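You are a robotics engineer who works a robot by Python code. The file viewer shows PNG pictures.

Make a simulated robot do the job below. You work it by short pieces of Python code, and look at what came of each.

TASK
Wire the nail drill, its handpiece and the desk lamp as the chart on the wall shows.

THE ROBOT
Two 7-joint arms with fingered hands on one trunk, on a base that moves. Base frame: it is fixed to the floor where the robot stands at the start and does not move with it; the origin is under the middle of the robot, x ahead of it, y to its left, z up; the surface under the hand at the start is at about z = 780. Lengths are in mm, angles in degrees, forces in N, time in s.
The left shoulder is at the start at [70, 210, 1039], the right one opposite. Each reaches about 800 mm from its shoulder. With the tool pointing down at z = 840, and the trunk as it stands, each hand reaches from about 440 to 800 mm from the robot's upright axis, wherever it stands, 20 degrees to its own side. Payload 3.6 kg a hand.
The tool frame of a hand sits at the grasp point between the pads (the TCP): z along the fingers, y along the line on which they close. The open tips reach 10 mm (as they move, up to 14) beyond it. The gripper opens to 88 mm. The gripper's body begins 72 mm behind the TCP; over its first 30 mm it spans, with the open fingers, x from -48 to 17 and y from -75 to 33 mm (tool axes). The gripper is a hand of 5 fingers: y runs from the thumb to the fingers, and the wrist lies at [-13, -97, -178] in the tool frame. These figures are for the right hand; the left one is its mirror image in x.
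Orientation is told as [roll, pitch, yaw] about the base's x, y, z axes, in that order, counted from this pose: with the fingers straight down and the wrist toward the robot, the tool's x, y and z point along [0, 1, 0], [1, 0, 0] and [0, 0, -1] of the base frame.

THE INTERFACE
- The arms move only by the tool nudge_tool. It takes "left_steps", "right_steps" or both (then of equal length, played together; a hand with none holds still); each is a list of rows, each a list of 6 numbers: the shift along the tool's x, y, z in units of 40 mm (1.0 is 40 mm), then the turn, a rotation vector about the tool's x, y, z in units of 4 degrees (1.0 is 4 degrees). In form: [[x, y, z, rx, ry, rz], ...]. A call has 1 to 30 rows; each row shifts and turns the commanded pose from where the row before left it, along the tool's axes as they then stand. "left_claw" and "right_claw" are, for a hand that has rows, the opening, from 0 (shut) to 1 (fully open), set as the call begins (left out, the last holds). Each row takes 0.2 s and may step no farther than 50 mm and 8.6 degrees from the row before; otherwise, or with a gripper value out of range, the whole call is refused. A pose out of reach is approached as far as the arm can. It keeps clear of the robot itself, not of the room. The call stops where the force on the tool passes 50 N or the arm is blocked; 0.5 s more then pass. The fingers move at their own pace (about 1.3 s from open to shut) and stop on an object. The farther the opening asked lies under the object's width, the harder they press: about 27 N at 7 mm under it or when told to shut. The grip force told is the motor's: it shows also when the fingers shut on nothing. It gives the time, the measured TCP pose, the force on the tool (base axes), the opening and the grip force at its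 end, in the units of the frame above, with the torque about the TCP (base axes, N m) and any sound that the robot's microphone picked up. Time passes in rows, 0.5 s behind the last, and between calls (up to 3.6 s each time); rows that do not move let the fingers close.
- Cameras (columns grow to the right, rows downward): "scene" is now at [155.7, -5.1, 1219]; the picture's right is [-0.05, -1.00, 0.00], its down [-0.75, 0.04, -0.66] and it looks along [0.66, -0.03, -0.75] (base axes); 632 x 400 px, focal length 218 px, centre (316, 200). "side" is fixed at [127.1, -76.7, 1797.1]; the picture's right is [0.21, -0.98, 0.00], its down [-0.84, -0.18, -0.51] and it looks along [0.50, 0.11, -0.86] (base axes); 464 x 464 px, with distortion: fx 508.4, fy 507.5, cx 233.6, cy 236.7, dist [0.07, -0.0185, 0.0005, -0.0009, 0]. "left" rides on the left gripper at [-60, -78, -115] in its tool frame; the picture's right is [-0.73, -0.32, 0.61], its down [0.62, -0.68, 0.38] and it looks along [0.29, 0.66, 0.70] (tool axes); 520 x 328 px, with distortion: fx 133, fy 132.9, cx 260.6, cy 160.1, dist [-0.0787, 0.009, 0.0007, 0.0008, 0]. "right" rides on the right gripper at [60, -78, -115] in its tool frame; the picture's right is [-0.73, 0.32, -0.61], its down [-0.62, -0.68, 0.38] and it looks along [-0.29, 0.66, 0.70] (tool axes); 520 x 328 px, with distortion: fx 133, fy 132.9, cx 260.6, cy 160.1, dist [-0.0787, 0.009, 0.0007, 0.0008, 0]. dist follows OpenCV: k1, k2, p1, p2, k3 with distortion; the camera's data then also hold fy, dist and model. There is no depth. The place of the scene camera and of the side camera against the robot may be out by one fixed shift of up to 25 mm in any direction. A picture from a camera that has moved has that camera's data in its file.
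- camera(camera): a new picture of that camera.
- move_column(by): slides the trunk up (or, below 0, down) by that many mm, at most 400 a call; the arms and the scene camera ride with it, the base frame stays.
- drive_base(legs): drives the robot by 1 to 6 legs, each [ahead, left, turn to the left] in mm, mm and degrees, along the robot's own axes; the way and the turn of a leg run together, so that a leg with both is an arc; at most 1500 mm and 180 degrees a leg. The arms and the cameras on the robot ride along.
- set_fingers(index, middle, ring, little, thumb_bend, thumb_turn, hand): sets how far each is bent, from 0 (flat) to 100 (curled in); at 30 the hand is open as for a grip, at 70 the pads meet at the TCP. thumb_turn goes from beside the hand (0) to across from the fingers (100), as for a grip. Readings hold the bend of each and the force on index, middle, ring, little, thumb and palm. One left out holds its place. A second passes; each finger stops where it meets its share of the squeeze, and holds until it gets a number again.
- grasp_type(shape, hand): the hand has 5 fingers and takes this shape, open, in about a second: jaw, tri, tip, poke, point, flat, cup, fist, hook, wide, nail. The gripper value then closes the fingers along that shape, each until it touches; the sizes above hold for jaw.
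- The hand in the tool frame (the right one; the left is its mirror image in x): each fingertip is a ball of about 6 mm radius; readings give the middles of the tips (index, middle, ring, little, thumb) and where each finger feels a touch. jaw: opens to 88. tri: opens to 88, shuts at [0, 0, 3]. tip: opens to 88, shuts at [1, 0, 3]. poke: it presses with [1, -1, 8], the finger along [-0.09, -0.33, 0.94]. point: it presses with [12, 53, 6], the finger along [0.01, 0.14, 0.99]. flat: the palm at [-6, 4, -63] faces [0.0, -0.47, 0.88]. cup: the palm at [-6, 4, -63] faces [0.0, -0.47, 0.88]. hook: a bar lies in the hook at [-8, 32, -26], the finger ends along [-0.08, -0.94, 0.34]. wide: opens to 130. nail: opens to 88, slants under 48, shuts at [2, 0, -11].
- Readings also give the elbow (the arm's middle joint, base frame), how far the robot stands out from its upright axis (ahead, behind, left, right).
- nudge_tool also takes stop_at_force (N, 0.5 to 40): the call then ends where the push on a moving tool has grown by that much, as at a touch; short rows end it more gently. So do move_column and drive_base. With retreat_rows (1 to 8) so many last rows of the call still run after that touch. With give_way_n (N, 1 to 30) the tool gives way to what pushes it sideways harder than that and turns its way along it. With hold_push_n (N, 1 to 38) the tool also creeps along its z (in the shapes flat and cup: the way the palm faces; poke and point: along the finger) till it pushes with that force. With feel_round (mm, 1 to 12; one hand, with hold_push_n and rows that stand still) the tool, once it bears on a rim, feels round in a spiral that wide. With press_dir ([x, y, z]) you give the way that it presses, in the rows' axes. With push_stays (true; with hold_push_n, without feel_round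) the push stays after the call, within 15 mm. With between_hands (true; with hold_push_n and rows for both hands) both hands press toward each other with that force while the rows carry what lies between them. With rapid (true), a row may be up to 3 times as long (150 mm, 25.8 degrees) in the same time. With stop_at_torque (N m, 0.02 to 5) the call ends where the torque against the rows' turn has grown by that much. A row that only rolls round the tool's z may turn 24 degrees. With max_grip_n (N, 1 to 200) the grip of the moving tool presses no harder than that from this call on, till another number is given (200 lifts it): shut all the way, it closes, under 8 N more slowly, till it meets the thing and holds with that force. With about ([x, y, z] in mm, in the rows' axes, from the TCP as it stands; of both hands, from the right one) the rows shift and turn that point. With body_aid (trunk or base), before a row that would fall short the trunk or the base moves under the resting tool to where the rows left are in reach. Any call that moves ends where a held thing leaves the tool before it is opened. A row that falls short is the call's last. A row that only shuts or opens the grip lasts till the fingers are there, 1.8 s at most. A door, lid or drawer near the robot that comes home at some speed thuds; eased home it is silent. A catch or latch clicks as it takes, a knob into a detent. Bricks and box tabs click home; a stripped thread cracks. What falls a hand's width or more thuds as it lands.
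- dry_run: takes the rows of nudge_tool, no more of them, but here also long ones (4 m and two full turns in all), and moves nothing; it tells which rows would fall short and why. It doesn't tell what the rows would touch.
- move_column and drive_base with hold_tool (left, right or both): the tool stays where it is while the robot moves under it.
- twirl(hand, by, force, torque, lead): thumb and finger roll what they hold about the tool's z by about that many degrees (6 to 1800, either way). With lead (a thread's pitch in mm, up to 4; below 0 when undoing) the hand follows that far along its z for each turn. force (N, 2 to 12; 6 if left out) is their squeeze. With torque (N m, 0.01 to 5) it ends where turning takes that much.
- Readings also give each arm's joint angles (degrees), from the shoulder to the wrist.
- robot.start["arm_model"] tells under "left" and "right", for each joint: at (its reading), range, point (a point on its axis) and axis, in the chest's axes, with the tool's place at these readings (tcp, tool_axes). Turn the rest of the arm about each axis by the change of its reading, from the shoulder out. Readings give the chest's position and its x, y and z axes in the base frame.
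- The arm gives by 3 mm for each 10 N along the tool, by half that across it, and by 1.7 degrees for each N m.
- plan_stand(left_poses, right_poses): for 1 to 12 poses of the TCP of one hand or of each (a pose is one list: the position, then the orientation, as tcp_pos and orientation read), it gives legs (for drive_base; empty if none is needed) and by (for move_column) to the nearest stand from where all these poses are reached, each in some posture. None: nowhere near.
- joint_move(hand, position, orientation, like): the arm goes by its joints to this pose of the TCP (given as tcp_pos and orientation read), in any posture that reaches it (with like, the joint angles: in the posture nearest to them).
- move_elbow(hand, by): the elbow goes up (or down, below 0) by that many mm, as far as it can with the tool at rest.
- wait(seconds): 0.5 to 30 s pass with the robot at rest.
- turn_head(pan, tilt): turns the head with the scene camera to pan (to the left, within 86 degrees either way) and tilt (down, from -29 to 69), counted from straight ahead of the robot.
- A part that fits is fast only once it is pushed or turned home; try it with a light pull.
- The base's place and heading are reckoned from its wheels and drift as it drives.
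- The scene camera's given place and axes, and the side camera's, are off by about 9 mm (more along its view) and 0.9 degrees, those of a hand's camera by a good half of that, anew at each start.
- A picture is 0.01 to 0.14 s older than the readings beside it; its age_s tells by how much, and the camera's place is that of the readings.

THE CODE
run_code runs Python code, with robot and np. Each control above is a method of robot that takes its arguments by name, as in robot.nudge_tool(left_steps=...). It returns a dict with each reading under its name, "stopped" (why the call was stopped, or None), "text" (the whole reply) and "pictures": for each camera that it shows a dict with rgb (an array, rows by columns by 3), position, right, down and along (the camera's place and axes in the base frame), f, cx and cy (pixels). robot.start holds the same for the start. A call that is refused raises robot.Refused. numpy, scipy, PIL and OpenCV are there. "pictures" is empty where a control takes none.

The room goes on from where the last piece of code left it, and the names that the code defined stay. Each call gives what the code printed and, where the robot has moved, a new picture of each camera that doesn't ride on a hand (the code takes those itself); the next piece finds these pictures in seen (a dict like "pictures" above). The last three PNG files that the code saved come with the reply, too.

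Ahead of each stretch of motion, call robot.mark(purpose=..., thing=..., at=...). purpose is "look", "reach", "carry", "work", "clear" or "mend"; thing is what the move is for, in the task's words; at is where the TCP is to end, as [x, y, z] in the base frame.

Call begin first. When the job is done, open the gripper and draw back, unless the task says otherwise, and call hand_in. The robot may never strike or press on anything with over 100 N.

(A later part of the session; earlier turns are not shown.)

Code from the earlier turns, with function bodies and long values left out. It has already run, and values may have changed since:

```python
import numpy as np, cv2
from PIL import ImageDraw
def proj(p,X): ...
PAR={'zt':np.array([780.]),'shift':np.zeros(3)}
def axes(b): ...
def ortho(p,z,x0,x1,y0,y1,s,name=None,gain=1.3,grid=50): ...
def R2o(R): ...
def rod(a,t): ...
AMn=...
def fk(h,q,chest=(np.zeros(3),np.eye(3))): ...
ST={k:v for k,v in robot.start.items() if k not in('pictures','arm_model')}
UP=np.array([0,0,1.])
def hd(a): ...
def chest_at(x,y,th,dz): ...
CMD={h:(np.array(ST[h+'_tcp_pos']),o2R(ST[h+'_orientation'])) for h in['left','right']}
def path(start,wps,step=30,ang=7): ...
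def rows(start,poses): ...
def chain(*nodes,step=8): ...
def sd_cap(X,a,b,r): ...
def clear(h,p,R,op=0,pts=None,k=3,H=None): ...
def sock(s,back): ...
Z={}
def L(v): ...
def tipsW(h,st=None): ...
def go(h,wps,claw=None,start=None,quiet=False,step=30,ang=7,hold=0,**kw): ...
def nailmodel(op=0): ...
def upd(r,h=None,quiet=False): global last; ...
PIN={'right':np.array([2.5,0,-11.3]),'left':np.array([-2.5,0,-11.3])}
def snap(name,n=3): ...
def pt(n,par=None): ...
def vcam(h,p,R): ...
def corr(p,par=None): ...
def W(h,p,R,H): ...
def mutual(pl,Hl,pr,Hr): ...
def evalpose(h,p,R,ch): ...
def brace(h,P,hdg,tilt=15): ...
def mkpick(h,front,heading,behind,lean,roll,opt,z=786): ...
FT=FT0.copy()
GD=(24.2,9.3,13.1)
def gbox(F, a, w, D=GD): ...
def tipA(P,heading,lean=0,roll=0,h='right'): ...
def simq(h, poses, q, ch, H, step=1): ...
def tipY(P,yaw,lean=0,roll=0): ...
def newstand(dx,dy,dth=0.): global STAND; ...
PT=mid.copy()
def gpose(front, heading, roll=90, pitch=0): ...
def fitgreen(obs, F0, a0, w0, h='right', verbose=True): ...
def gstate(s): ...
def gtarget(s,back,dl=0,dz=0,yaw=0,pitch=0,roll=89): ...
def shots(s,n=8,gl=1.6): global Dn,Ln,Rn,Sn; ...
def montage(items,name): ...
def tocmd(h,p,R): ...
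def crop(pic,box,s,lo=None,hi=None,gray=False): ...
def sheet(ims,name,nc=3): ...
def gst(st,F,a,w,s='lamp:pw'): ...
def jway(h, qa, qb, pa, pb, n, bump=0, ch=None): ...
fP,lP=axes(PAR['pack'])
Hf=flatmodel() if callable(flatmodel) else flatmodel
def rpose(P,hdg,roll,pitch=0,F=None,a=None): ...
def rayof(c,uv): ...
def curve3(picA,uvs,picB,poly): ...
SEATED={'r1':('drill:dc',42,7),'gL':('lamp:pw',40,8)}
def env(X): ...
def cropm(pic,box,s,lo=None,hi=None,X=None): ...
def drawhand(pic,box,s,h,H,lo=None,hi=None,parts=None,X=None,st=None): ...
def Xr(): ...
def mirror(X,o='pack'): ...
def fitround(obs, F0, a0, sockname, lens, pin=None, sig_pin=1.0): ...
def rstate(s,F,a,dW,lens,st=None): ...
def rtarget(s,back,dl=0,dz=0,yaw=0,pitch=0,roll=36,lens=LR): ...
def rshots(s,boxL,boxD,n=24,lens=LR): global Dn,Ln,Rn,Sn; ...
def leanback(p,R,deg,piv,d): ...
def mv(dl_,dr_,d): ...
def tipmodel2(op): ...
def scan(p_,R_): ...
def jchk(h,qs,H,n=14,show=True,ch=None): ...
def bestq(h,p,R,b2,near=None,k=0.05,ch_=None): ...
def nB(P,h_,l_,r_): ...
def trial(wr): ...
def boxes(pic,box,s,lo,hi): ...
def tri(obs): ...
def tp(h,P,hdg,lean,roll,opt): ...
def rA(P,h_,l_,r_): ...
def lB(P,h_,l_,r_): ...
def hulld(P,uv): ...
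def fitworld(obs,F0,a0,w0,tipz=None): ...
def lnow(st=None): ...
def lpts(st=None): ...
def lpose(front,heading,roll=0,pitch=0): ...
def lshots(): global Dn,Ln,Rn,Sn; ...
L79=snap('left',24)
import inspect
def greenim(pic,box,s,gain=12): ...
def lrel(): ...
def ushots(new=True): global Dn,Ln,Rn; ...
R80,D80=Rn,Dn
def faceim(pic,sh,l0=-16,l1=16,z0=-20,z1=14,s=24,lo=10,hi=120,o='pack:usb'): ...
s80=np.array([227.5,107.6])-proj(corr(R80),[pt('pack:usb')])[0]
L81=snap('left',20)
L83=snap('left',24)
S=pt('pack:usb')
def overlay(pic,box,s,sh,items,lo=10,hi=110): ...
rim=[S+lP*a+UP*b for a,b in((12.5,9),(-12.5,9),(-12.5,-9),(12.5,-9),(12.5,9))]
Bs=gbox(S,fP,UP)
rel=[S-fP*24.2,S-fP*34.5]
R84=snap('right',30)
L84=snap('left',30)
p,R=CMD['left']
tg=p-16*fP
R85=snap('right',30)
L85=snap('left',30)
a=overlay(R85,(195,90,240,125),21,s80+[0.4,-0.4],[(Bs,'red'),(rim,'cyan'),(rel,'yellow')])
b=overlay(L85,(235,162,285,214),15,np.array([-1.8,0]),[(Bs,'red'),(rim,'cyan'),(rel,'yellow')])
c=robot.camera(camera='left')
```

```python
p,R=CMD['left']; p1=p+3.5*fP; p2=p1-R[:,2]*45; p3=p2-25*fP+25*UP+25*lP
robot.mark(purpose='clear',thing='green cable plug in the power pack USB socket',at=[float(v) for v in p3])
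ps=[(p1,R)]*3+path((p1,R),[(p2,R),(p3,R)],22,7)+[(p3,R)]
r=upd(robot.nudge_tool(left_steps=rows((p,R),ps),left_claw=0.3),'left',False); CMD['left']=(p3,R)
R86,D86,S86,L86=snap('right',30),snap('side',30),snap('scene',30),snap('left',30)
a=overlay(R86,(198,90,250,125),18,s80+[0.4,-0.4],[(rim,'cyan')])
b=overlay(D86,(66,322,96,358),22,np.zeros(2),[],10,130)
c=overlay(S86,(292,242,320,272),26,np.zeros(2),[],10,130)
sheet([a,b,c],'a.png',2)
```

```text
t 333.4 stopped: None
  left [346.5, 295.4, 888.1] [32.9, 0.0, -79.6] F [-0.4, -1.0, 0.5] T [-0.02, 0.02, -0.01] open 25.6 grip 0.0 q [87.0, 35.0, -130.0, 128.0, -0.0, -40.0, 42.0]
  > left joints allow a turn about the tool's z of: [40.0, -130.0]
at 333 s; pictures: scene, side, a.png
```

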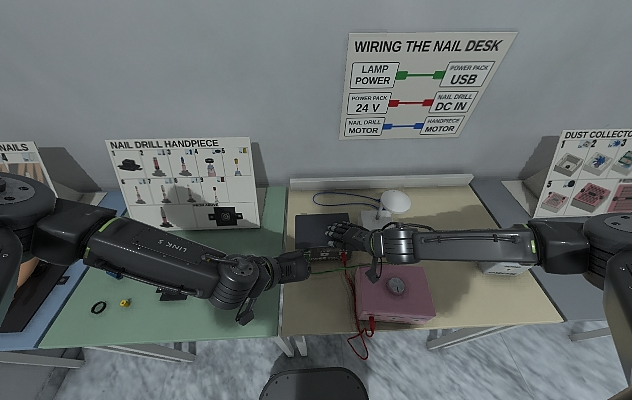

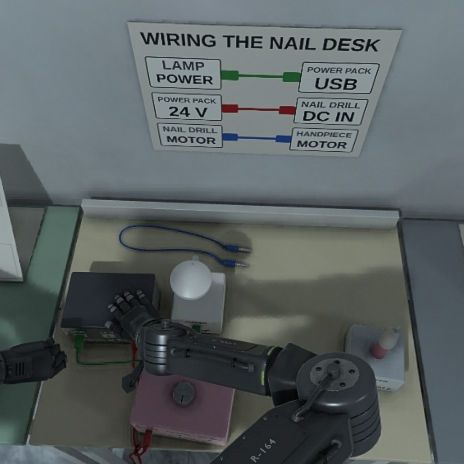

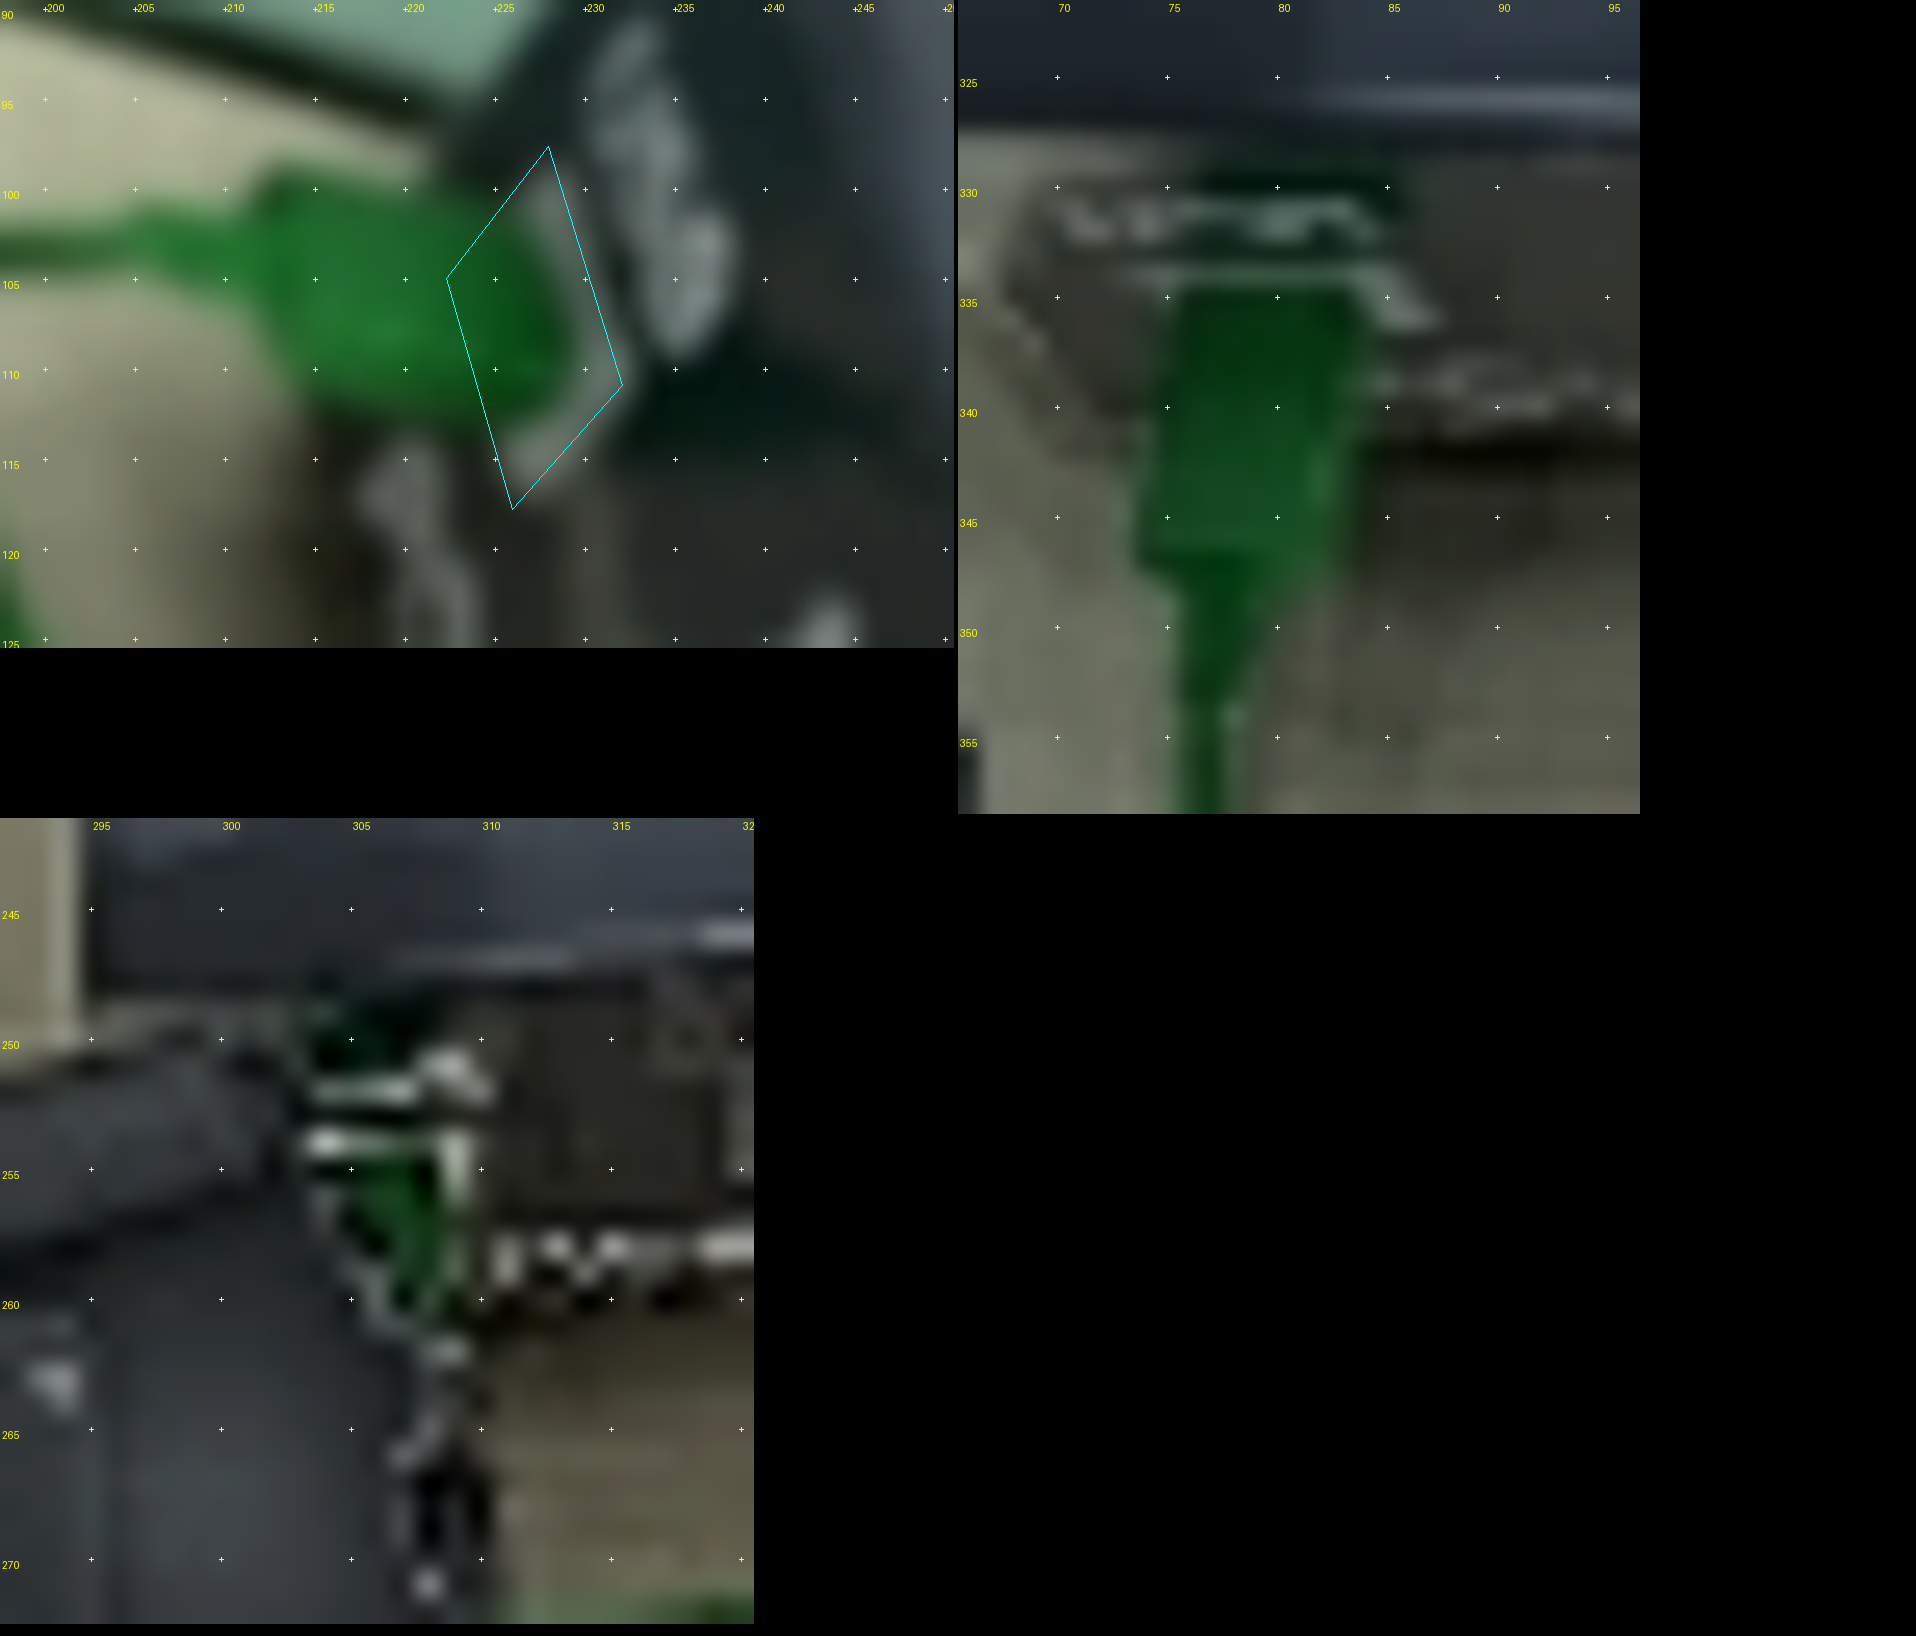

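```python
SEATED['gR']=('pack:usb',40,8)
ortho(corr(D86),785,230,800,-400,380,2.0,'a.png',gain=1.6)
a=ortho(corr(D86),786.5,620,730,-40,130,8,None,gain=1.8,grid=10); b=ortho(corr(S86),786.5,620,730,-40,130,8,None,gain=1.8,grid=10)
sheet([a,b],'b.png',1)
print(PT,FT,{h:AMn[h]['rng'].tolist() for h in AMn})
```

```text
[-0.15 -0.9   2.5 ] [[-10.5  81.8 -20.3]
 [  9.4  88.8 -16.6]
 [ 28.2  82.1 -19.6]
 [ 46.4  63.9 -30.6]
 [-34.2  47.3 -39.7]] {'left': [[-66.0, 170.0], [-23.0, 147.0], [-147.0, 147.0], [2.0, 144.0], [-164.0, 164.0], [-81.0, 81.0], [-172.0, 172.0]], 'right': [[-66.0, 170.0], [-23.0, 147.0], [-147.0, 147.0], [2.0, 144.0], [-164.0, 164.0], [-81.0, 81.0], [-172.0, 172.0]]}
at 333 s; pictures: a.png, b.png
```

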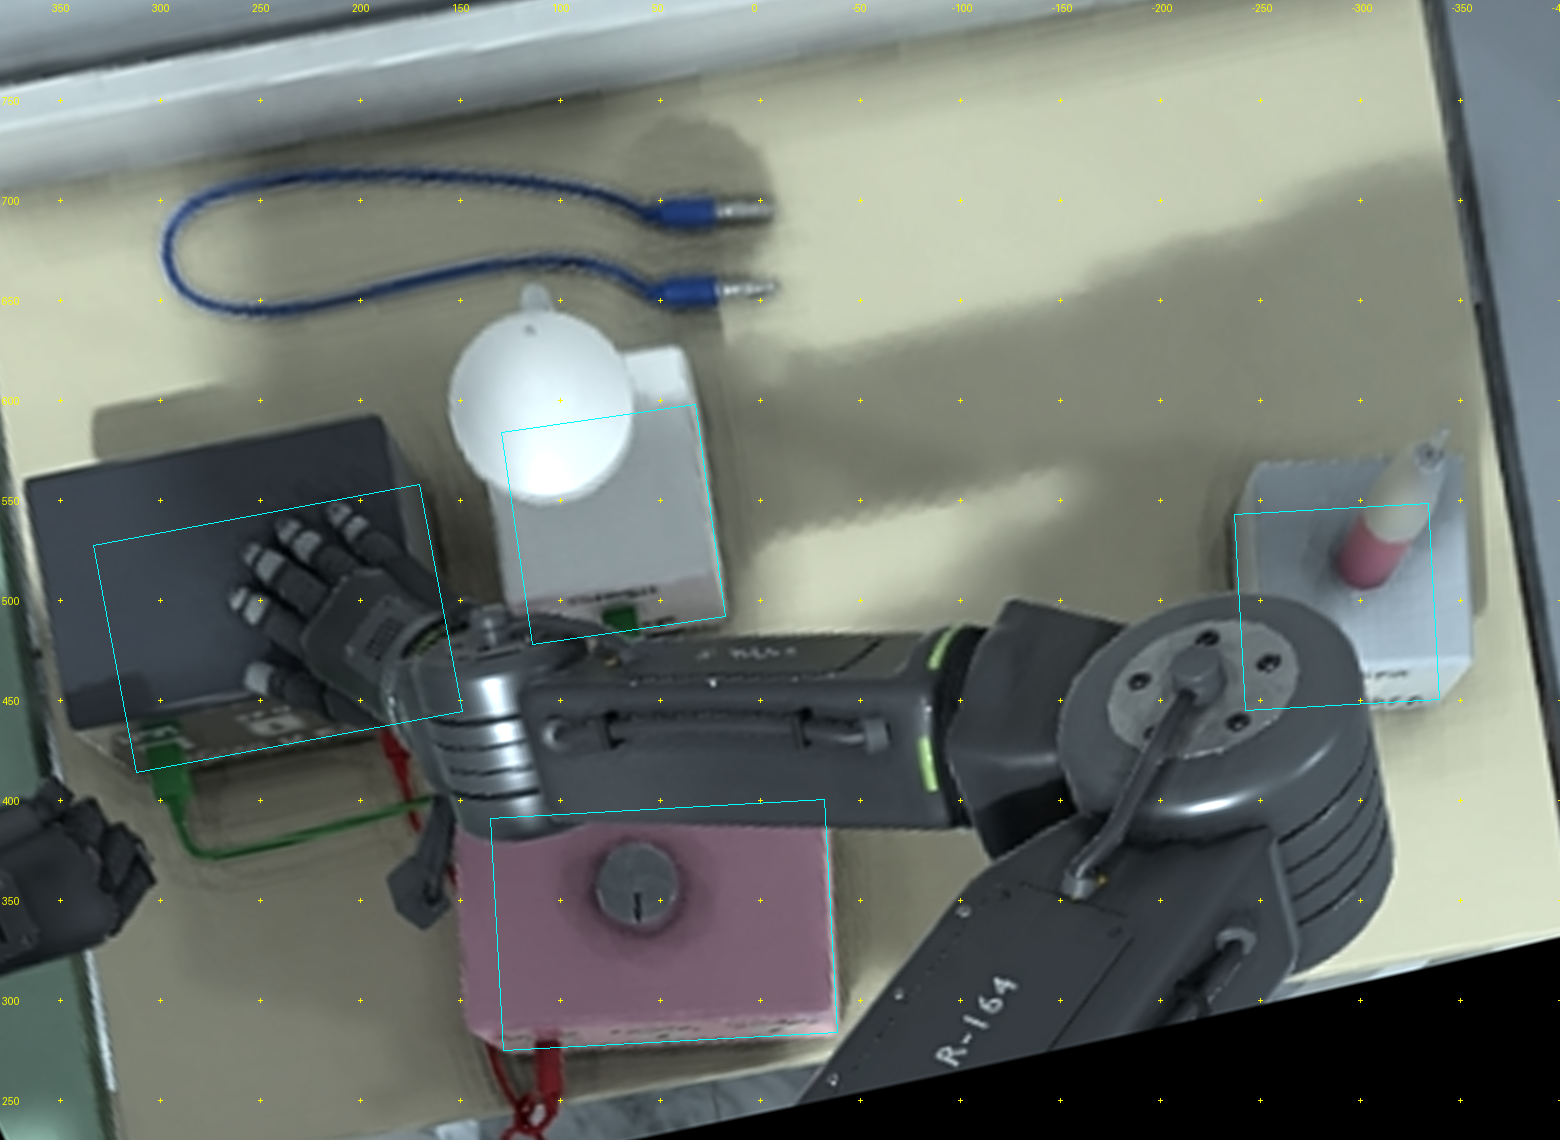

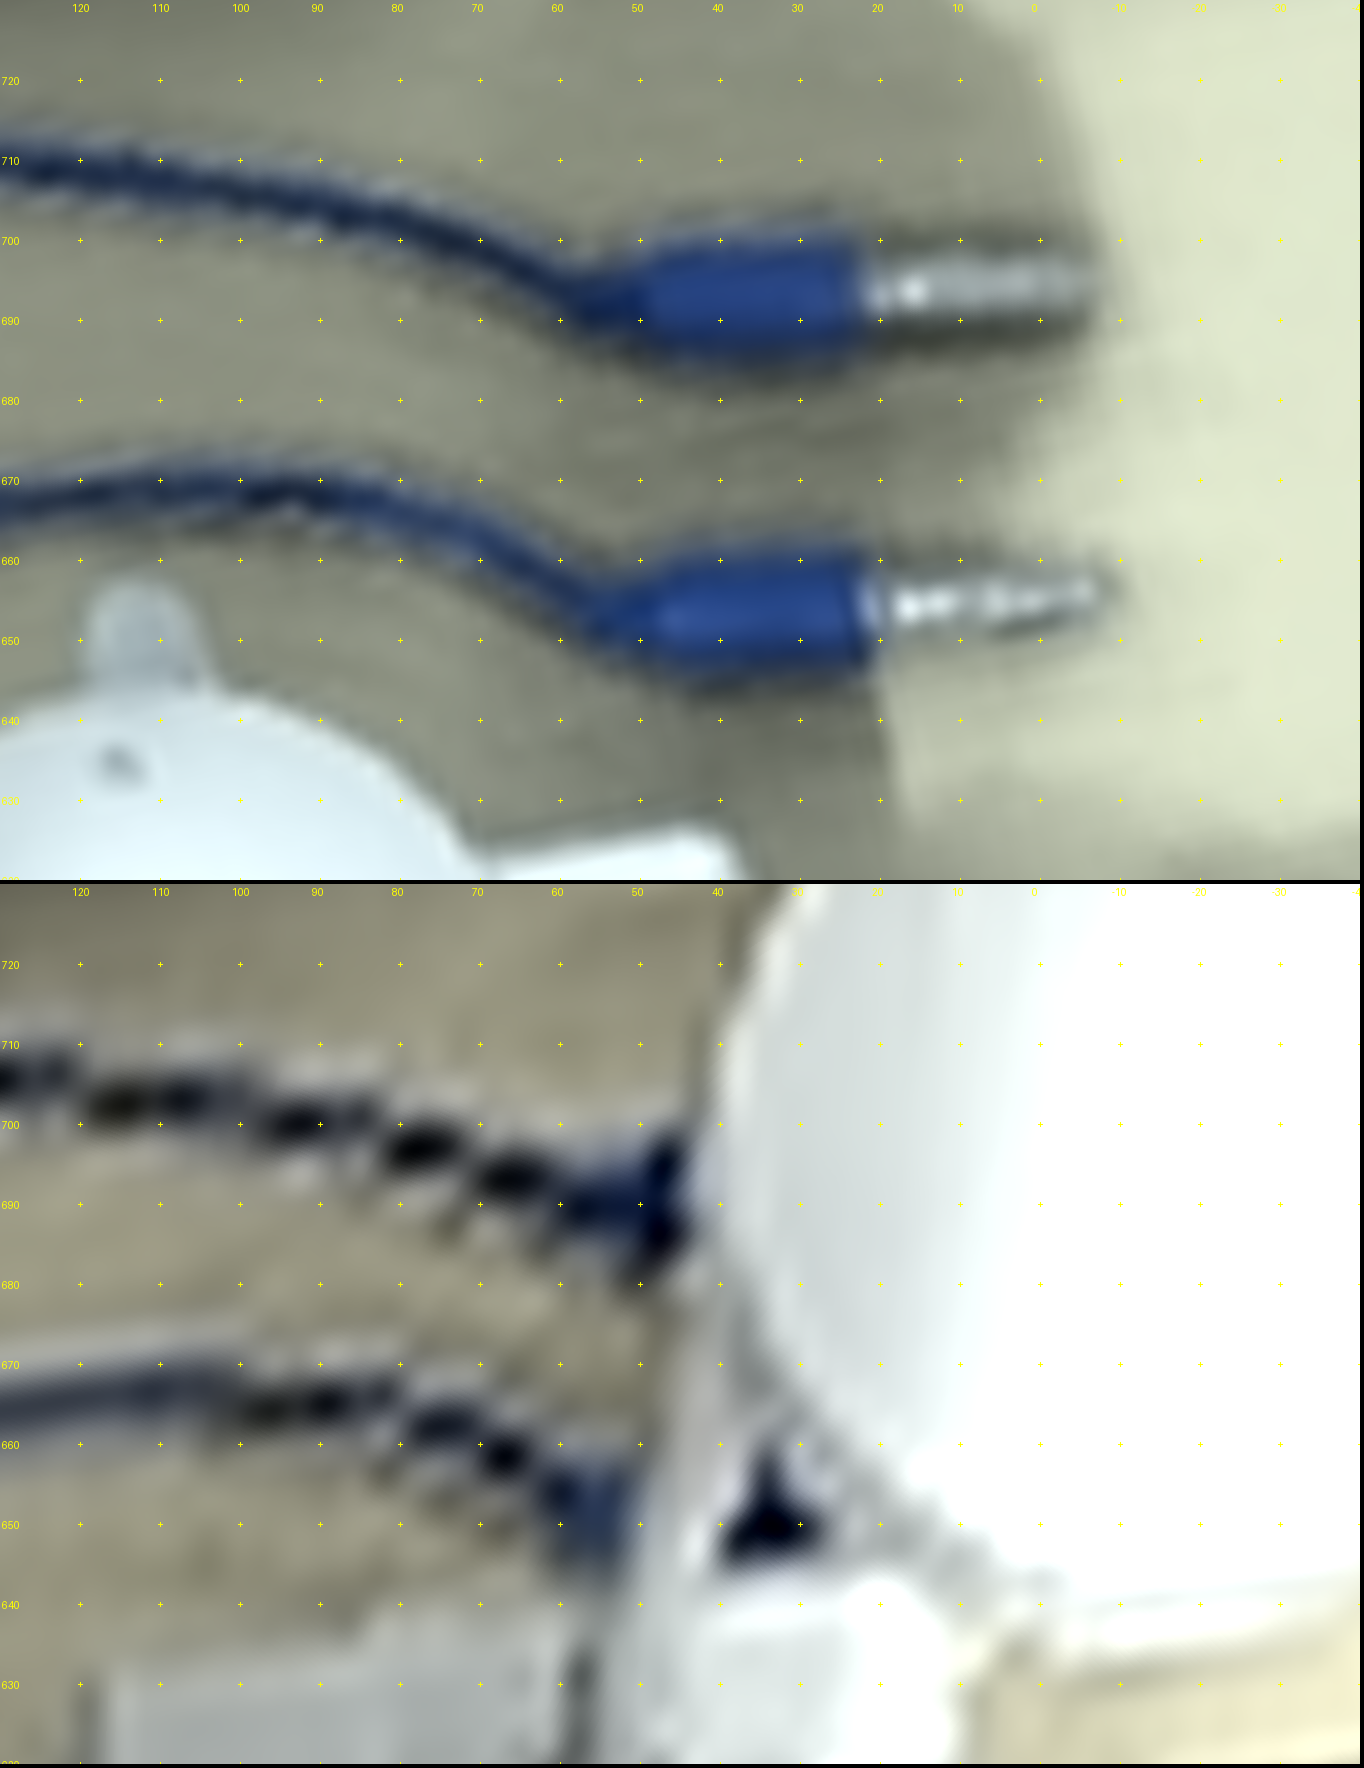

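```python
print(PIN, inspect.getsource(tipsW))
Hn5=nailmodel(0)
B2=np.array([693.3,21.5,786.5]); B1=np.array([654,21,786.5]); HB=-88
print('hand clearance')
for lean in (0,10,20,30,40):
    for roll in (0,8,15):
        p,R=mkpick('right',B2,HB,17,lean,roll,'B',z=786.5)
        A,nn=W('right',p,R,nailmodel(5.5)); d=sd_cap(A[:,:3],B1-hd(HB)*5,B1-hd(HB)*30,6.5)-A[:,3]
        res=[]
        for (x,y,th,dz) in [(-34,195,10.5,200),(-20,100,10,200),(0,0,10,200),(20,-100,10,200),(20,-100,10,320),(0,0,10,320),(40,-200,10,200)]:
            sc,_=evalpose('right',p,R,chest_at(x,y,th,dz)); res.append(int(sc[1].max()))
        print(lean,roll,clear('right',p,R,H=nailmodel(5.5),k=2),'b1',round(d.min()),nn[d.argmin()],'low',round((A[:,2]-A[:,3]).min()-780),res)
```

```text
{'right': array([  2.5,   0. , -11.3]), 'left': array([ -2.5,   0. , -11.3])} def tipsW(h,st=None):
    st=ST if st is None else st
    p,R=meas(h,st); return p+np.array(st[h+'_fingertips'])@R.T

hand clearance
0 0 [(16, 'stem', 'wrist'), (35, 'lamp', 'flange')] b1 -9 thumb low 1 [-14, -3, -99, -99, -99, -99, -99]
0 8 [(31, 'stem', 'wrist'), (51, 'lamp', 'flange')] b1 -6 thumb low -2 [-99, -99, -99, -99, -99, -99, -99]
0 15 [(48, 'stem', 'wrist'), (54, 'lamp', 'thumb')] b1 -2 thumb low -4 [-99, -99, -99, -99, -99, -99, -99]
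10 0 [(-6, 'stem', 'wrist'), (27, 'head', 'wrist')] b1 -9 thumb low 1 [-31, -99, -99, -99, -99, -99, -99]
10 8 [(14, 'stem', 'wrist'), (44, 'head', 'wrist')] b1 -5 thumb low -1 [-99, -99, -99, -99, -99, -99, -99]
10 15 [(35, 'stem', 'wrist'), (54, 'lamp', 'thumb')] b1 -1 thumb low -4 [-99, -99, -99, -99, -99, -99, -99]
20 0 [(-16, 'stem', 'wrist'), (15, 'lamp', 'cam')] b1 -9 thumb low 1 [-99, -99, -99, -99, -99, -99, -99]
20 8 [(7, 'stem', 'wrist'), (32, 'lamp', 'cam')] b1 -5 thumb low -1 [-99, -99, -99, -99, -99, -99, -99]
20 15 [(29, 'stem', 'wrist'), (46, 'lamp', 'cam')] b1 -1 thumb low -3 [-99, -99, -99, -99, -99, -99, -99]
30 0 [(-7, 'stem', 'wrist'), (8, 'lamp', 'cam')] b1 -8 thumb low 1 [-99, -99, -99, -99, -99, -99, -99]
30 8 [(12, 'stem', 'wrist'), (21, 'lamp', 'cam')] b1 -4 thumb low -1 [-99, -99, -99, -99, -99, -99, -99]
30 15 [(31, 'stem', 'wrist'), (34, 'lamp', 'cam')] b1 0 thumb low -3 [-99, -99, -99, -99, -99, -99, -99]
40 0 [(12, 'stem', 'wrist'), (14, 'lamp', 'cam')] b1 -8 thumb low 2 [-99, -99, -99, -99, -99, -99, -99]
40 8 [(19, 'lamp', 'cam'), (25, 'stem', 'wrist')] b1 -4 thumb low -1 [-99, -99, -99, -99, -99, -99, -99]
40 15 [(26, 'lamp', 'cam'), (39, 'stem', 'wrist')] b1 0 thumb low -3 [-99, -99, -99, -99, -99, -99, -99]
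at 333 s; pictures: none, as the robot has not moved
```

```python
Ht=tipmodel2(5)
def tpick(front,hdg,behind,lean,roll,z=787.5,dyaw=0): return tp('right',np.r_[np.array(front)[:2],z]-hd(hdg)*behind,hdg+dyaw,lean,roll,'B')
stands=[(x,y,th,dz) for (x,y) in [(-34,195),(-15,100),(0,20),(15,-60),(30,-140)] for th in (10,) for dz in (20,100,160)]
print(stands)
for dyaw in (0,10):
  for lean in (0,15,25,35):
    for roll in (0,10):
        p,R=tpick(B2,HB,18,lean,roll,dyaw=dyaw)
        A,nn=W('right',p,R,Ht); d=sd_cap(A[:,:3],B1-hd(HB)*5,B1-hd(HB)*30,6.5)-A[:,3]
        res=[int(evalpose('right',p,R,chest_at(*s))[0][1].max()) for s in stands]
        print(dyaw,lean,roll,clear('right',p,R,H=Ht,k=1),'b1',round(d.min()),res)
```

```text
[(-34, 195, 10, 20), (-34, 195, 10, 100), (-34, 195, 10, 160), (-15, 100, 10, 20), (-15, 100, 10, 100), (-15, 100, 10, 160), (0, 20, 10, 20), (0, 20, 10, 100), (0, 20, 10, 160), (15, -60, 10, 20), (15, -60, 10, 100), (15, -60, 10, 160), (30, -140, 10, 20), (30, -140, 10, 100), (30, -140, 10, 160)]
0 0 0 [(13, 'stem', 'wrist')] b1 4 [6, 1, -3, 15, 11, 6, 18, 15, 10, 19, 17, 8, 10, -99, -99]
0 0 10 [(36, 'stem', 'wrist')] b1 10 [4, -1, -14, 18, 13, 3, 24, 19, -99, 21, -99, -99, -99, -99, -99]
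0 15 0 [(-15, 'stem', 'wrist')] b1 3 [-13, -17, -23, -9, -12, -19, -7, -9, -19, -8, -99, -99, -99, -99, -99]
0 15 10 [(17, 'stem', 'wrist')] b1 10 [-13, -20, -99, -6, -13, -99, -3, -15, -99, -99, -99, -99, -99, -99, -99]
0 25 0 [(-9, 'stem', 'wrist')] b1 3 [-8, -13, -26, -14, -18, -31, -19, -24, -99, -99, -99, -99, -99, -99, -99]
0 25 10 [(19, 'stem', 'wrist')] b1 9 [-12, -25, -99, -20, -28, -99, -22, -99, -99, -99, -99, -99, -99, -99, -99]
0 35 0 [(11, 'stem', 'wrist')] b1 1 [-2, -1, -21, -7, -10, -99, -7, -99, -99, -99, -99, -99, -99, -99, -99]
0 35 10 [(31, 'stem', 'wrist')] b1 8 [0, -23, -99, -9, -99, -99, -99, -99, -99, -99, -99, -99, -99, -99, -99]
10 0 0 [(14, 'stem', 'cam')] b1 4 [14, 10, 3, 24, 20, 15, 27, 25, 20, 28, 26, 19, 15, -99, -99]
10 0 10 [(38, 'stem', 'cam')] b1 10 [9, 2, -99, 24, 18, 8, 29, 25, -99, 23, 14, -99, -99, -99, -99]
10 15 0 [(-12, 'stem', 'wrist')] b1 3 [-3, -9, -19, 0, -5, -9, 2, -1, -7, 3, -2, -99, -99, -99, -99]
10 15 10 [(15, 'stem', 'wrist')] b1 10 [-8, -17, -22, 0, -6, -17, 4, -3, -99, -1, -99, -99, -99, -99, -99]
10 25 0 [(-25, 'stem', 'wrist')] b1 2 [-18, -20, -23, -18, -20, -23, -17, -19, -28, -17, -99, -99, -99, -99, -99]
10 25 10 [(6, 'stem', 'wrist')] b1 9 [-14, -22, -26, -12, -22, -99, -11, -25, -99, -99, -99, -99, -99, -99, -99]
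10 35 0 [(-12, 'stem', 'wrist')] b1 1 [-3, -4, -13, -9, -9, -23, -13, -15, -99, -19, -99, -99, -99, -99, -99]
10 35 10 [(11, 'stem', 'wrist')] b1 7 [-1, -13, -31, -7, -19, -99, -17, -99, -99, -99, -99, -99, -99, -99, -99]
at 333 s; pictures: none, as the robot has not moved
```

```python
fH,lH=axes(PAR['hp']); yH=PAR['hp'][2]; oH=np.r_[PAR['hp'][:2],780.2]
fD,lD=axes(PAR['drill']); yD=PAR['drill'][2]; oD=np.r_[PAR['drill'][:2],780.2]
Ht0=tipmodel2(0)
def hpose(back,lean,roll,s='hp:mot'): return tp('right',sock(s,back),PAR[s.split(':')[0]][2],lean,roll,'B')
for lean in (0,10,20,35):
    for roll in (10,30):
        print(lean,roll,[clear('right',*hpose(b,lean,roll),H=Ht0,k=1)[0] for b in (48,36,30,17)])
print('brace')
BR={}
for hdg in (-20,-45,-70,-90):
    for (a,b) in ((28,30),(60,32),(84,14),(84,24)):
        pb=brace('left',oH+fH*a+lH*b+UP*(65.8+6),hdg,18); BR[hdg,a,b]=pb
        A,nn=W('left',*pb,Hf); E=env(A[:,:3]); d=E['piece']-A[:,3]
        T=pb[0]+FT@pb[1].T; rel_=np.c_[(T-oH)@fH,(T-oH)@lH][:2].round()
        cam_=vcam('left',*pb); uv=proj(cam_,[pt('hp:mot')])[0].round(); cr=cam_['position']-pt('hp:mot')
        print(hdg,a,b,'piece',round(d.min()),nn[d.argmin()],'tips',rel_.tolist(),'mut',[mutual(pb,Hf,hpose(bk,ln,20),Ht0)[0] for bk,ln in((32,5),(17,35))],'cam',np.round([cr@fH,cr@lH,cr[2]]),uv)
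```

```text
0 10 [(12, 'hp', 'little'), (4, 'hp', 'little'), (3, 'hp', 'little'), (-6, 'hp', 'ring')]
0 30 [(9, 'hp', 'little'), (-3, 'hp', 'little'), (-5, 'hp', 'little'), (-9, 'hp', 'ring')]
10 10 [(21, 'hp', 'little'), (12, 'hp', 'little'), (10, 'hp', 'little'), (-1, 'hp', 'ring')]
10 30 [(17, 'hp', 'little'), (6, 'hp', 'little'), (1, 'hp', 'little'), (-3, 'hp', 'ring')]
20 10 [(30, 'hp', 'little'), (20, 'hp', 'little'), (17, 'hp', 'little'), (5, 'hp', 'ring')]
20 30 [(25, 'hp', 'little'), (14, 'hp', 'little'), (10, 'hp', 'little'), (3, 'hp', 'ring')]
35 10 [(43, 'hp', 'little'), (32, 'hp', 'index'), (26, 'hp', 'index'), (13, 'hp', 'index')]
35 30 [(39, 'hp', 'little'), (28, 'hp', 'little'), (22, 'hp', 'little'), (12, 'hp', 'little')]
brace
-20 28 30 piece 16 middle tips [[13.0, 15.0], [28.0, 30.0]] mut [-18, -21] cam [-165.   38.   94.] [266. 135.]
-20 60 32 piece -3 index tips [[45.0, 17.0], [60.0, 32.0]] mut [-19, -15] cam [-133.   40.   94.] [280. 137.]
-20 84 14 piece -13 index tips [[69.0, -1.0], [84.0, 14.0]] mut [-23, -23] cam [-109.   22.   94.] [285. 154.]
-20 84 24 piece -4 index tips [[69.0, 9.0], [84.0, 24.0]] mut [-22, -18] cam [-109.   32.   94.] [289. 147.]
-45 28 30 piece 16 middle tips [[8.0, 23.0], [28.0, 30.0]] mut [-10, -11] cam [-144.  120.   94.] [264. 129.]
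-45 60 32 piece 6 index tips [[40.0, 25.0], [60.0, 32.0]] mut [-6, -1] cam [-112.  122.   94.] [281. 121.]
-45 84 14 piece -4 index tips [[64.0, 7.0], [84.0, 14.0]] mut [-8, 7] cam [-88. 104.  94.] [293. 127.]
-45 84 24 piece 3 index tips [[64.0, 17.0], [84.0, 24.0]] mut [-1, 13] cam [-88. 114.  94.] [294. 120.]
-70 28 30 piece 16 middle tips [[7.0, 32.0], [28.0, 30.0]] mut [-1, 8] cam [-89. 185.  94.] [260. 127.]
-70 60 32 piece 14 middle tips [[39.0, 34.0], [60.0, 32.0]] mut [17, 25] cam [-57. 187.  94.] [274. 114.]
-70 84 14 piece 2 index tips [[63.0, 16.0], [84.0, 14.0]] mut [20, 31] cam [-33. 169.  94.] [289. 109.]
-70 84 24 piece 10 index tips [[63.0, 26.0], [84.0, 24.0]] mut [25, 36] cam [-33. 179.  94.] [288. 106.]
-90 28 30 piece 16 ring tips [[9.0, 39.0], [28.0, 30.0]] mut [6, 14] cam [-29. 217.  94.] [255. 128.]
-90 60 32 piece 14 middle tips [[41.0, 41.0], [60.0, 32.0]] mut [33, 43] cam [  3. 219.  94.] [267. 113.]
-90 84 14 piece 8 index tips [[65.0, 23.0], [84.0, 14.0]] mut [39, 52] cam [ 27. 201.  94.] [281. 105.]
-90 84 24 piece 17 index tips [[65.0, 33.0], [84.0, 24.0]] mut [44, 57] cam [ 27. 211.  94.] [278. 103.]
at 333 s; pictures: none, as the robot has not moved
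```

```python
def sc1(h,pose,c): return evalpose(h,*pose,c)[0][1].max()
res=[]
for hdg,a,b in ((-60,72,30),(-70,72,27)):
  pb=brace('left',oH+fH*a+lH*b+UP*(65.8+6),hdg,18)
  for x in (-60,-10,40):
    for y in (-300,-230,-160,-90,-20):
      for th in (-10,0,10):
        for dz in (100,200):
            c=chest_at(x,y,th,dz); l_=sc1('left',pb,c)
            if l_<8: continue
            r_=[sc1('right',hpose(bk,ln,15),c) for bk,ln in((60,5),(17,35))]
            res.append((round(min(l_,*r_)),hdg,x,y,th,dz,round(l_),[round(v) for v in r_]))
res.sort(reverse=True)
for v in res[:25]: print(v)
```

```text
(38, -60, -60, -160, 0, 200, 46, [38, 39])
(37, -60, -60, -160, -10, 200, 45, [37, 47])
(37, -60, -60, -230, 0, 200, 50, [37, 41])
(36, -60, -10, -90, -10, 200, 36, [36, 37])
(36, -60, -10, -160, -10, 200, 40, [36, 36])
(36, -60, -10, -230, -10, 200, 39, [36, 39])
(36, -60, -60, -90, 0, 200, 36, [38, 39])
(36, -60, -60, -90, -10, 200, 42, [36, 47])
(36, -60, -60, -230, -10, 200, 49, [36, 44])
(36, -60, -60, -300, 10, 200, 51, [36, 38])
(36, -60, -60, -300, 0, 200, 54, [36, 39])
(36, -70, -60, -230, 0, 200, 36, [37, 41])
(36, -70, -60, -300, 10, 200, 39, [36, 38])
(36, -70, -60, -300, 0, 200, 37, [36, 39])
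(35, -60, -60, -20, -10, 200, 36, [35, 51])
(35, -70, -60, -160, 0, 200, 35, [38, 39])
(35, -70, -60, -230, -10, 200, 35, [36, 44])
(34, -60, -10, -20, -10, 200, 34, [36, 40])
(34, -60, -10, -300, 0, 200, 46, [36, 34])
(34, -60, -10, -300, -10, 200, 39, [34, 37])
(34, -60, -60, -300, 0, 100, 45, [34, 34])
(34, -70, -10, -300, 0, 200, 36, [36, 34])
(34, -70, -10, -300, -10, 200, 36, [34, 37])
(34, -70, -60, -300, 0, 100, 35, [34, 34])
(33, -60, -60, -230, 10, 200, 43, [39, 33])
at 333 s; pictures: none, as the robot has not moved
```

```python
Sh=pt('hp:mot')
def los2(C,X,S):
    d=X-C; t=np.clip((S[:,:3]-C)@d/(d@d),0,1); v=np.linalg.norm(C+t[:,None]*d-S[:,:3],axis=1)-S[:,3]; return round(v.min())
side0=corr(D86)['position']; sc0=corr(S86)['position']; b0=np.array([-34,195.3,0]); R0b=rod(UP,np.radians(10.5))
def camsat(x,y,th,dz=200):
    Rb=rod(UP,np.radians(th))@R0b.T; return np.array([x,y,0])+Rb@(side0-b0),np.array([x,y,dz-200])+Rb@(sc0-b0)
print(camsat(-40,-150,0))
for hdg in (-55,-65):
  pb=brace('left',oH+fH*72+lH*29+UP*(65.8+6),hdg,18); CL=vcam('left',*pb)['position']; AL,nl=W('left',*pb,Hf); AL=AL[[n!='cam' for n in nl]]
  for lean in (5,20):
    for roll in (0,15,30):
        p,R=hpose(56,lean,roll); A,nn=W('right',p,R,Ht0); Ao=A[[n!='cam' for n in nn]]; CR=vcam('right',p,R)['position']; Sall=np.vstack([A,AL])
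        tip=Sh-fH*8; mid=Sh-fH*22
        print(hdg,lean,roll,'L',[los2(CL,X,Sall) for X in(Sh,tip,mid)],'R',[los2(CR,X,Ao) for X in(Sh,tip,mid)],'side',[los2(camsat(-40,-150,0)[0],X,Sall) for X in(Sh,tip,mid)],'scene',[los2(camsat(-40,-150,0)[1],X,Sall) for X in(Sh,tip,mid)],'mut',mutual(pb,Hf,hpose(36,lean,roll),Ht0))
```

```text
(array([  79.80029646, -454.77901444, 1796.26861129]), array([ 122.40139104, -155.31484146, 1415.46768546]))
-55 5 0 L [20, 16, 11] R [-9, -8, -4] side [-14, -8, -11] scene [-5, -8, -7] mut (24, 'thumb', 'little')
-55 5 15 L [14, 9, 2] R [-9, -8, -4] side [-30, -26, -15] scene [-8, -14, -10] mut (12, 'thumb', 'little')
-55 5 30 L [3, 2, -5] R [-9, -8, -4] side [-7, -4, 2] scene [-14, -14, -9] mut (-1, 'thumb', 'little')
-55 20 0 L [28, 23, 17] R [-8, -8, -4] side [7, 0, -12] scene [-2, -4, -2] mut (31, 'thumb', 'little')
-55 20 15 L [21, 17, 9] R [-8, -8, -4] side [-12, -17, -24] scene [-5, -11, -6] mut (23, 'thumb', 'little')
-55 20 30 L [11, 8, 4] R [-8, -8, -4] side [-3, -7, -12] scene [-8, -13, -10] mut (14, 'thumb', 'little')
-65 5 0 L [27, 22, 15] R [-9, -8, -4] side [-14, -8, -11] scene [-5, -8, -7] mut (34, 'thumb', 'little')
-65 5 15 L [19, 16, 7] R [-9, -8, -4] side [-30, -26, -15] scene [-8, -14, -10] mut (21, 'thumb', 'little')
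-65 5 30 L [10, 7, 2] R [-9, -8, -4] side [-7, -4, 2] scene [-14, -14, -9] mut (9, 'thumb', 'little')
-65 20 0 L [28, 30, 22] R [-8, -8, -4] side [7, 0, -12] scene [-2, -4, -2] mut (42, 'thumb', 'little')
-65 20 15 L [28, 24, 15] R [-8, -8, -4] side [-12, -17, -24] scene [-5, -11, -6] mut (32, 'thumb', 'little')
-65 20 30 L [20, 15, 10] R [-8, -8, -4] side [-3, -7, -12] scene [-8, -13, -10] mut (25, 'thumb', 'little')
at 333 s; pictures: none, as the robot has not moved
```

```python
print(side0)
pb=brace('left',oH+fH*72+lH*29+UP*(65.8+6),-65,18); CL=vcam('left',*pb)['position']; AL,nl=W('left',*pb,Hf); AL=AL[[n!='cam' for n in nl]]
c=chest_at(-40,-150,0,200)
def armS(h,pose,c,b2=0):
    q,s=bestq(h,*pose,b2,ch_=c); pts=fk(h,q,c)[2]; return np.array(chain(np.r_[pts[5],47],np.r_[pts[3],62],np.r_[pts[1],70],step=30)),q,s
for b2 in(0,1): print(bestq('left',*pb,b2,ch_=c),bestq('right',*hpose(56,5,0),b2,ch_=c))
for lean in (5,20,35):
    for roll in (-15,0,15,40):
        p,R=hpose(56,lean,roll); A,nn=W('right',p,R,Ht0); Ao=A[[n!='cam' for n in nn]]; CR=vcam('right',p,R)['position']; Sall=np.vstack([A,AL])
        tip=Sh-fH*8; mid=Sh-fH*22
        print(lean,roll,'L',[los2(CL,X,Sall) for X in(Sh,tip,mid)],'side',[los2(side0,X,Sall) for X in(Sh,tip,mid)],'scene',[los2(camsat(-40,-150,0)[1],X,Sall) for X in(Sh,tip,mid)],[los2(camsat(-60,-20,-10)[1],X,Sall) for X in(Sh,tip,mid)],'marg',round(sc1('right',(p,R),c)))
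```

```text
[ 139.33579328  -82.54359169 1796.26861129]
(array([  27.49671673,   11.96219824,  -42.47440353,   81.02736483, -130.86868493,   52.25327602,  143.66123873]), np.float64(28.338761267782957)) (array([  65.03681852,   51.25439148, -101.77646888,   98.74598612,  -77.97049695,   34.68290028,  116.01118876]), np.float64(45.22353112234896))
(array([ 37.80250812,  19.82105455, -60.83977109,  81.02736483,  56.61287241, -41.6430536 , -25.38426505]), np.float64(39.35694639503794)) (array([  65.03681852,   51.25439148, -101.77646888,   98.74598612,  102.01581157,  -34.6828065 ,  -63.97711465]), np.float64(45.22353112234896))
5 -15 L [28, 28, 22] side [8, 4, -2] scene [4, 0, -5] [10, 5, -1] marg 45
5 0 L [27, 22, 15] side [-5, -7, -5] scene [-5, -8, -7] [-1, -5, -5] marg 45
5 15 L [19, 16, 7] side [-7, -13, -9] scene [-8, -14, -10] [-5, -9, -6] marg 38
5 40 L [4, 0, -2] side [-43, -39, -29] scene [-16, -10, -5] [-12, -15, -8] marg 23
20 -15 L [28, 31, 26] side [18, 12, 6] scene [11, 8, -1] [17, 12, 3] marg 43
20 0 L [28, 30, 22] side [12, 5, -6] scene [-2, -4, -2] [7, 3, -3] marg 36
20 15 L [28, 24, 15] side [14, 7, -5] scene [-5, -11, -6] [-5, -11, -4] marg 33
20 40 L [15, 10, 2] side [-1, -7, -17] scene [-35, -35, -32] [-8, -14, -13] marg 22
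35 -15 L [28, 31, 26] side [29, 23, 13] scene [19, 15, 7] [26, 20, 9] marg 38
35 0 L [28, 31, 26] side [26, 19, 6] scene [13, 7, -4] [16, 10, 4] marg 31
35 15 L [28, 31, 23] side [28, 22, 11] scene [16, 10, -1] [13, 7, -4] marg 27
35 40 L [27, 22, 13] side [38, 31, 21] scene [7, 2, -5] [19, 13, 3] marg 21
at 333 s; pictures: none, as the robot has not moved
```

```python
pk=tpick(B2,-87.7,20,5,8,dyaw=4); print(pk[0],R2o(pk[1]),clear('right',*pk,H=Ht))
res=[]
for x in (-20,0,20):
  for y in (-120,-80,-40,0,40):
    for th in (10,20,30):
        c=chest_at(x,y,th,200); s=evalpose('right',*pk,c)[0][1]
        wr=pk[0]+pk[1]@[-13,-97,-178]; sh=fk('right',np.zeros(7),c)[2][1]
        res.append((round(s.max()),x,y,th,s.round().tolist(),round(np.linalg.norm(wr-sh)),'hp',round(sc1('left',pb,c)),round(sc1('right',hpose(56,5,-20),c)),round(sc1('right',hpose(17,35,-20),c))))
res.sort(reverse=True)
for v in res[:16]: print(v)
print(Z['right'][4].max())
```

```text
[693.68562282  41.98462317 789.82804758] [-5.   8.   6.3] [(23, 'stem', 'wrist'), (47, 'head', 'wrist'), (56, 'lamp', 'thumb')]
(23, 20, 40, 30, [23.0, 23.0], 528, 'hp', -99, 12, 11)
(23, 20, 0, 30, [23.0, 23.0], 540, 'hp', -16, 19, 14)
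(23, 20, -40, 30, [23.0, 23.0], 555, 'hp', -5, 14, 19)
(23, 20, -80, 30, [23.0, 23.0], 572, 'hp', 3, 15, 19)
(21, 0, 0, 30, [21.0, 21.0], 556, 'hp', -99, 15, 16)
(20, 20, -120, 30, [20.0, 20.0], 592, 'hp', 10, 16, 21)
(20, 0, 40, 30, [20.0, 20.0], 545, 'hp', -99, 12, 13)
(20, 0, -40, 30, [20.0, 20.0], 571, 'hp', -11, 13, 18)
(19, 20, 40, 20, [19.0, 19.0], 559, 'hp', -11, 12, 18)
(19, 20, 0, 20, [19.0, 19.0], 572, 'hp', 0, 15, 20)
(18, 0, -80, 30, [18.0, 18.0], 588, 'hp', -2, 14, 21)
(16, 20, -40, 20, [16.0, 16.0], 588, 'hp', 9, 18, 22)
(16, -20, 40, 30, [16.0, 16.0], 561, 'hp', -99, 12, 14)
(16, -20, 0, 30, [16.0, 16.0], 573, 'hp', -99, 11, 17)
(14, -20, -40, 30, [14.0, 14.0], 587, 'hp', -99, 16, 19)
(13, 0, 40, 20, [13.0, 13.0], 575, 'hp', -99, 20, 19)
600.8454992664812
at 333 s; pictures: none, as the robot has not moved
```

```python
res=[]
pbs={h_:brace('left',oH+fH*70+lH*31+UP*(65.8+6),h_,t_) for h_,t_ in ((-50,20),(-60,20))}
wr=pk[0]+pk[1]@[-13,-97,-178]
for x in (20,45):
  for y in (-180,-140,-100,-60):
    for th in (10,18,26,34):
      for dz in (140,200):
        c=chest_at(x,y,th,dz); sh=fk('right',np.zeros(7),c)[2][1]; d=np.linalg.norm(wr-sh)
        if d>588: continue
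        s=evalpose('right',*pk,c)[0][1].max(); l_=[round(sc1('left',v,c)) for v in pbs.values()]; r_=[round(sc1('right',hpose(56,5,-20),c)),round(sc1('right',hpose(17,35,-20),c))]
        res.append((round(min(s,max(l_),*r_)),x,y,th,dz,round(d),round(s),l_,r_))
res.sort(reverse=True)
for v in res[:14]: print(v)
```

```text
(18, 45, -60, 18, 200, 584, 20, [17, 18], [19, 37])
(18, 45, -100, 18, 140, 581, 22, [25, 26], [18, 22])
(17, 45, -100, 26, 140, 552, 25, [16, 17], [17, 19])
(16, 20, -60, 18, 140, 580, 20, [16, 17], [16, 22])
(16, 20, -180, 34, 140, 588, 22, [18, 17], [17, 16])
(15, 45, -140, 34, 140, 546, 27, [15, 15], [20, 18])
(14, 45, -60, 18, 140, 560, 23, [17, 19], [14, 19])
(14, 45, -100, 26, 200, 577, 23, [16, 16], [14, 19])
(14, 20, -100, 26, 140, 572, 23, [14, 15], [14, 18])
(13, 45, -140, 26, 140, 575, 24, [23, 24], [13, 17])
(13, 45, -180, 34, 140, 570, 25, [21, 21], [15, 13])
(12, 45, -140, 34, 200, 571, 25, [14, 13], [12, 18])
(12, 20, -140, 34, 140, 565, 24, [12, 11], [20, 20])
(10, 45, -60, 26, 140, 532, 26, [9, 10], [20, 18])
at 333 s; pictures: none, as the robot has not moved
```

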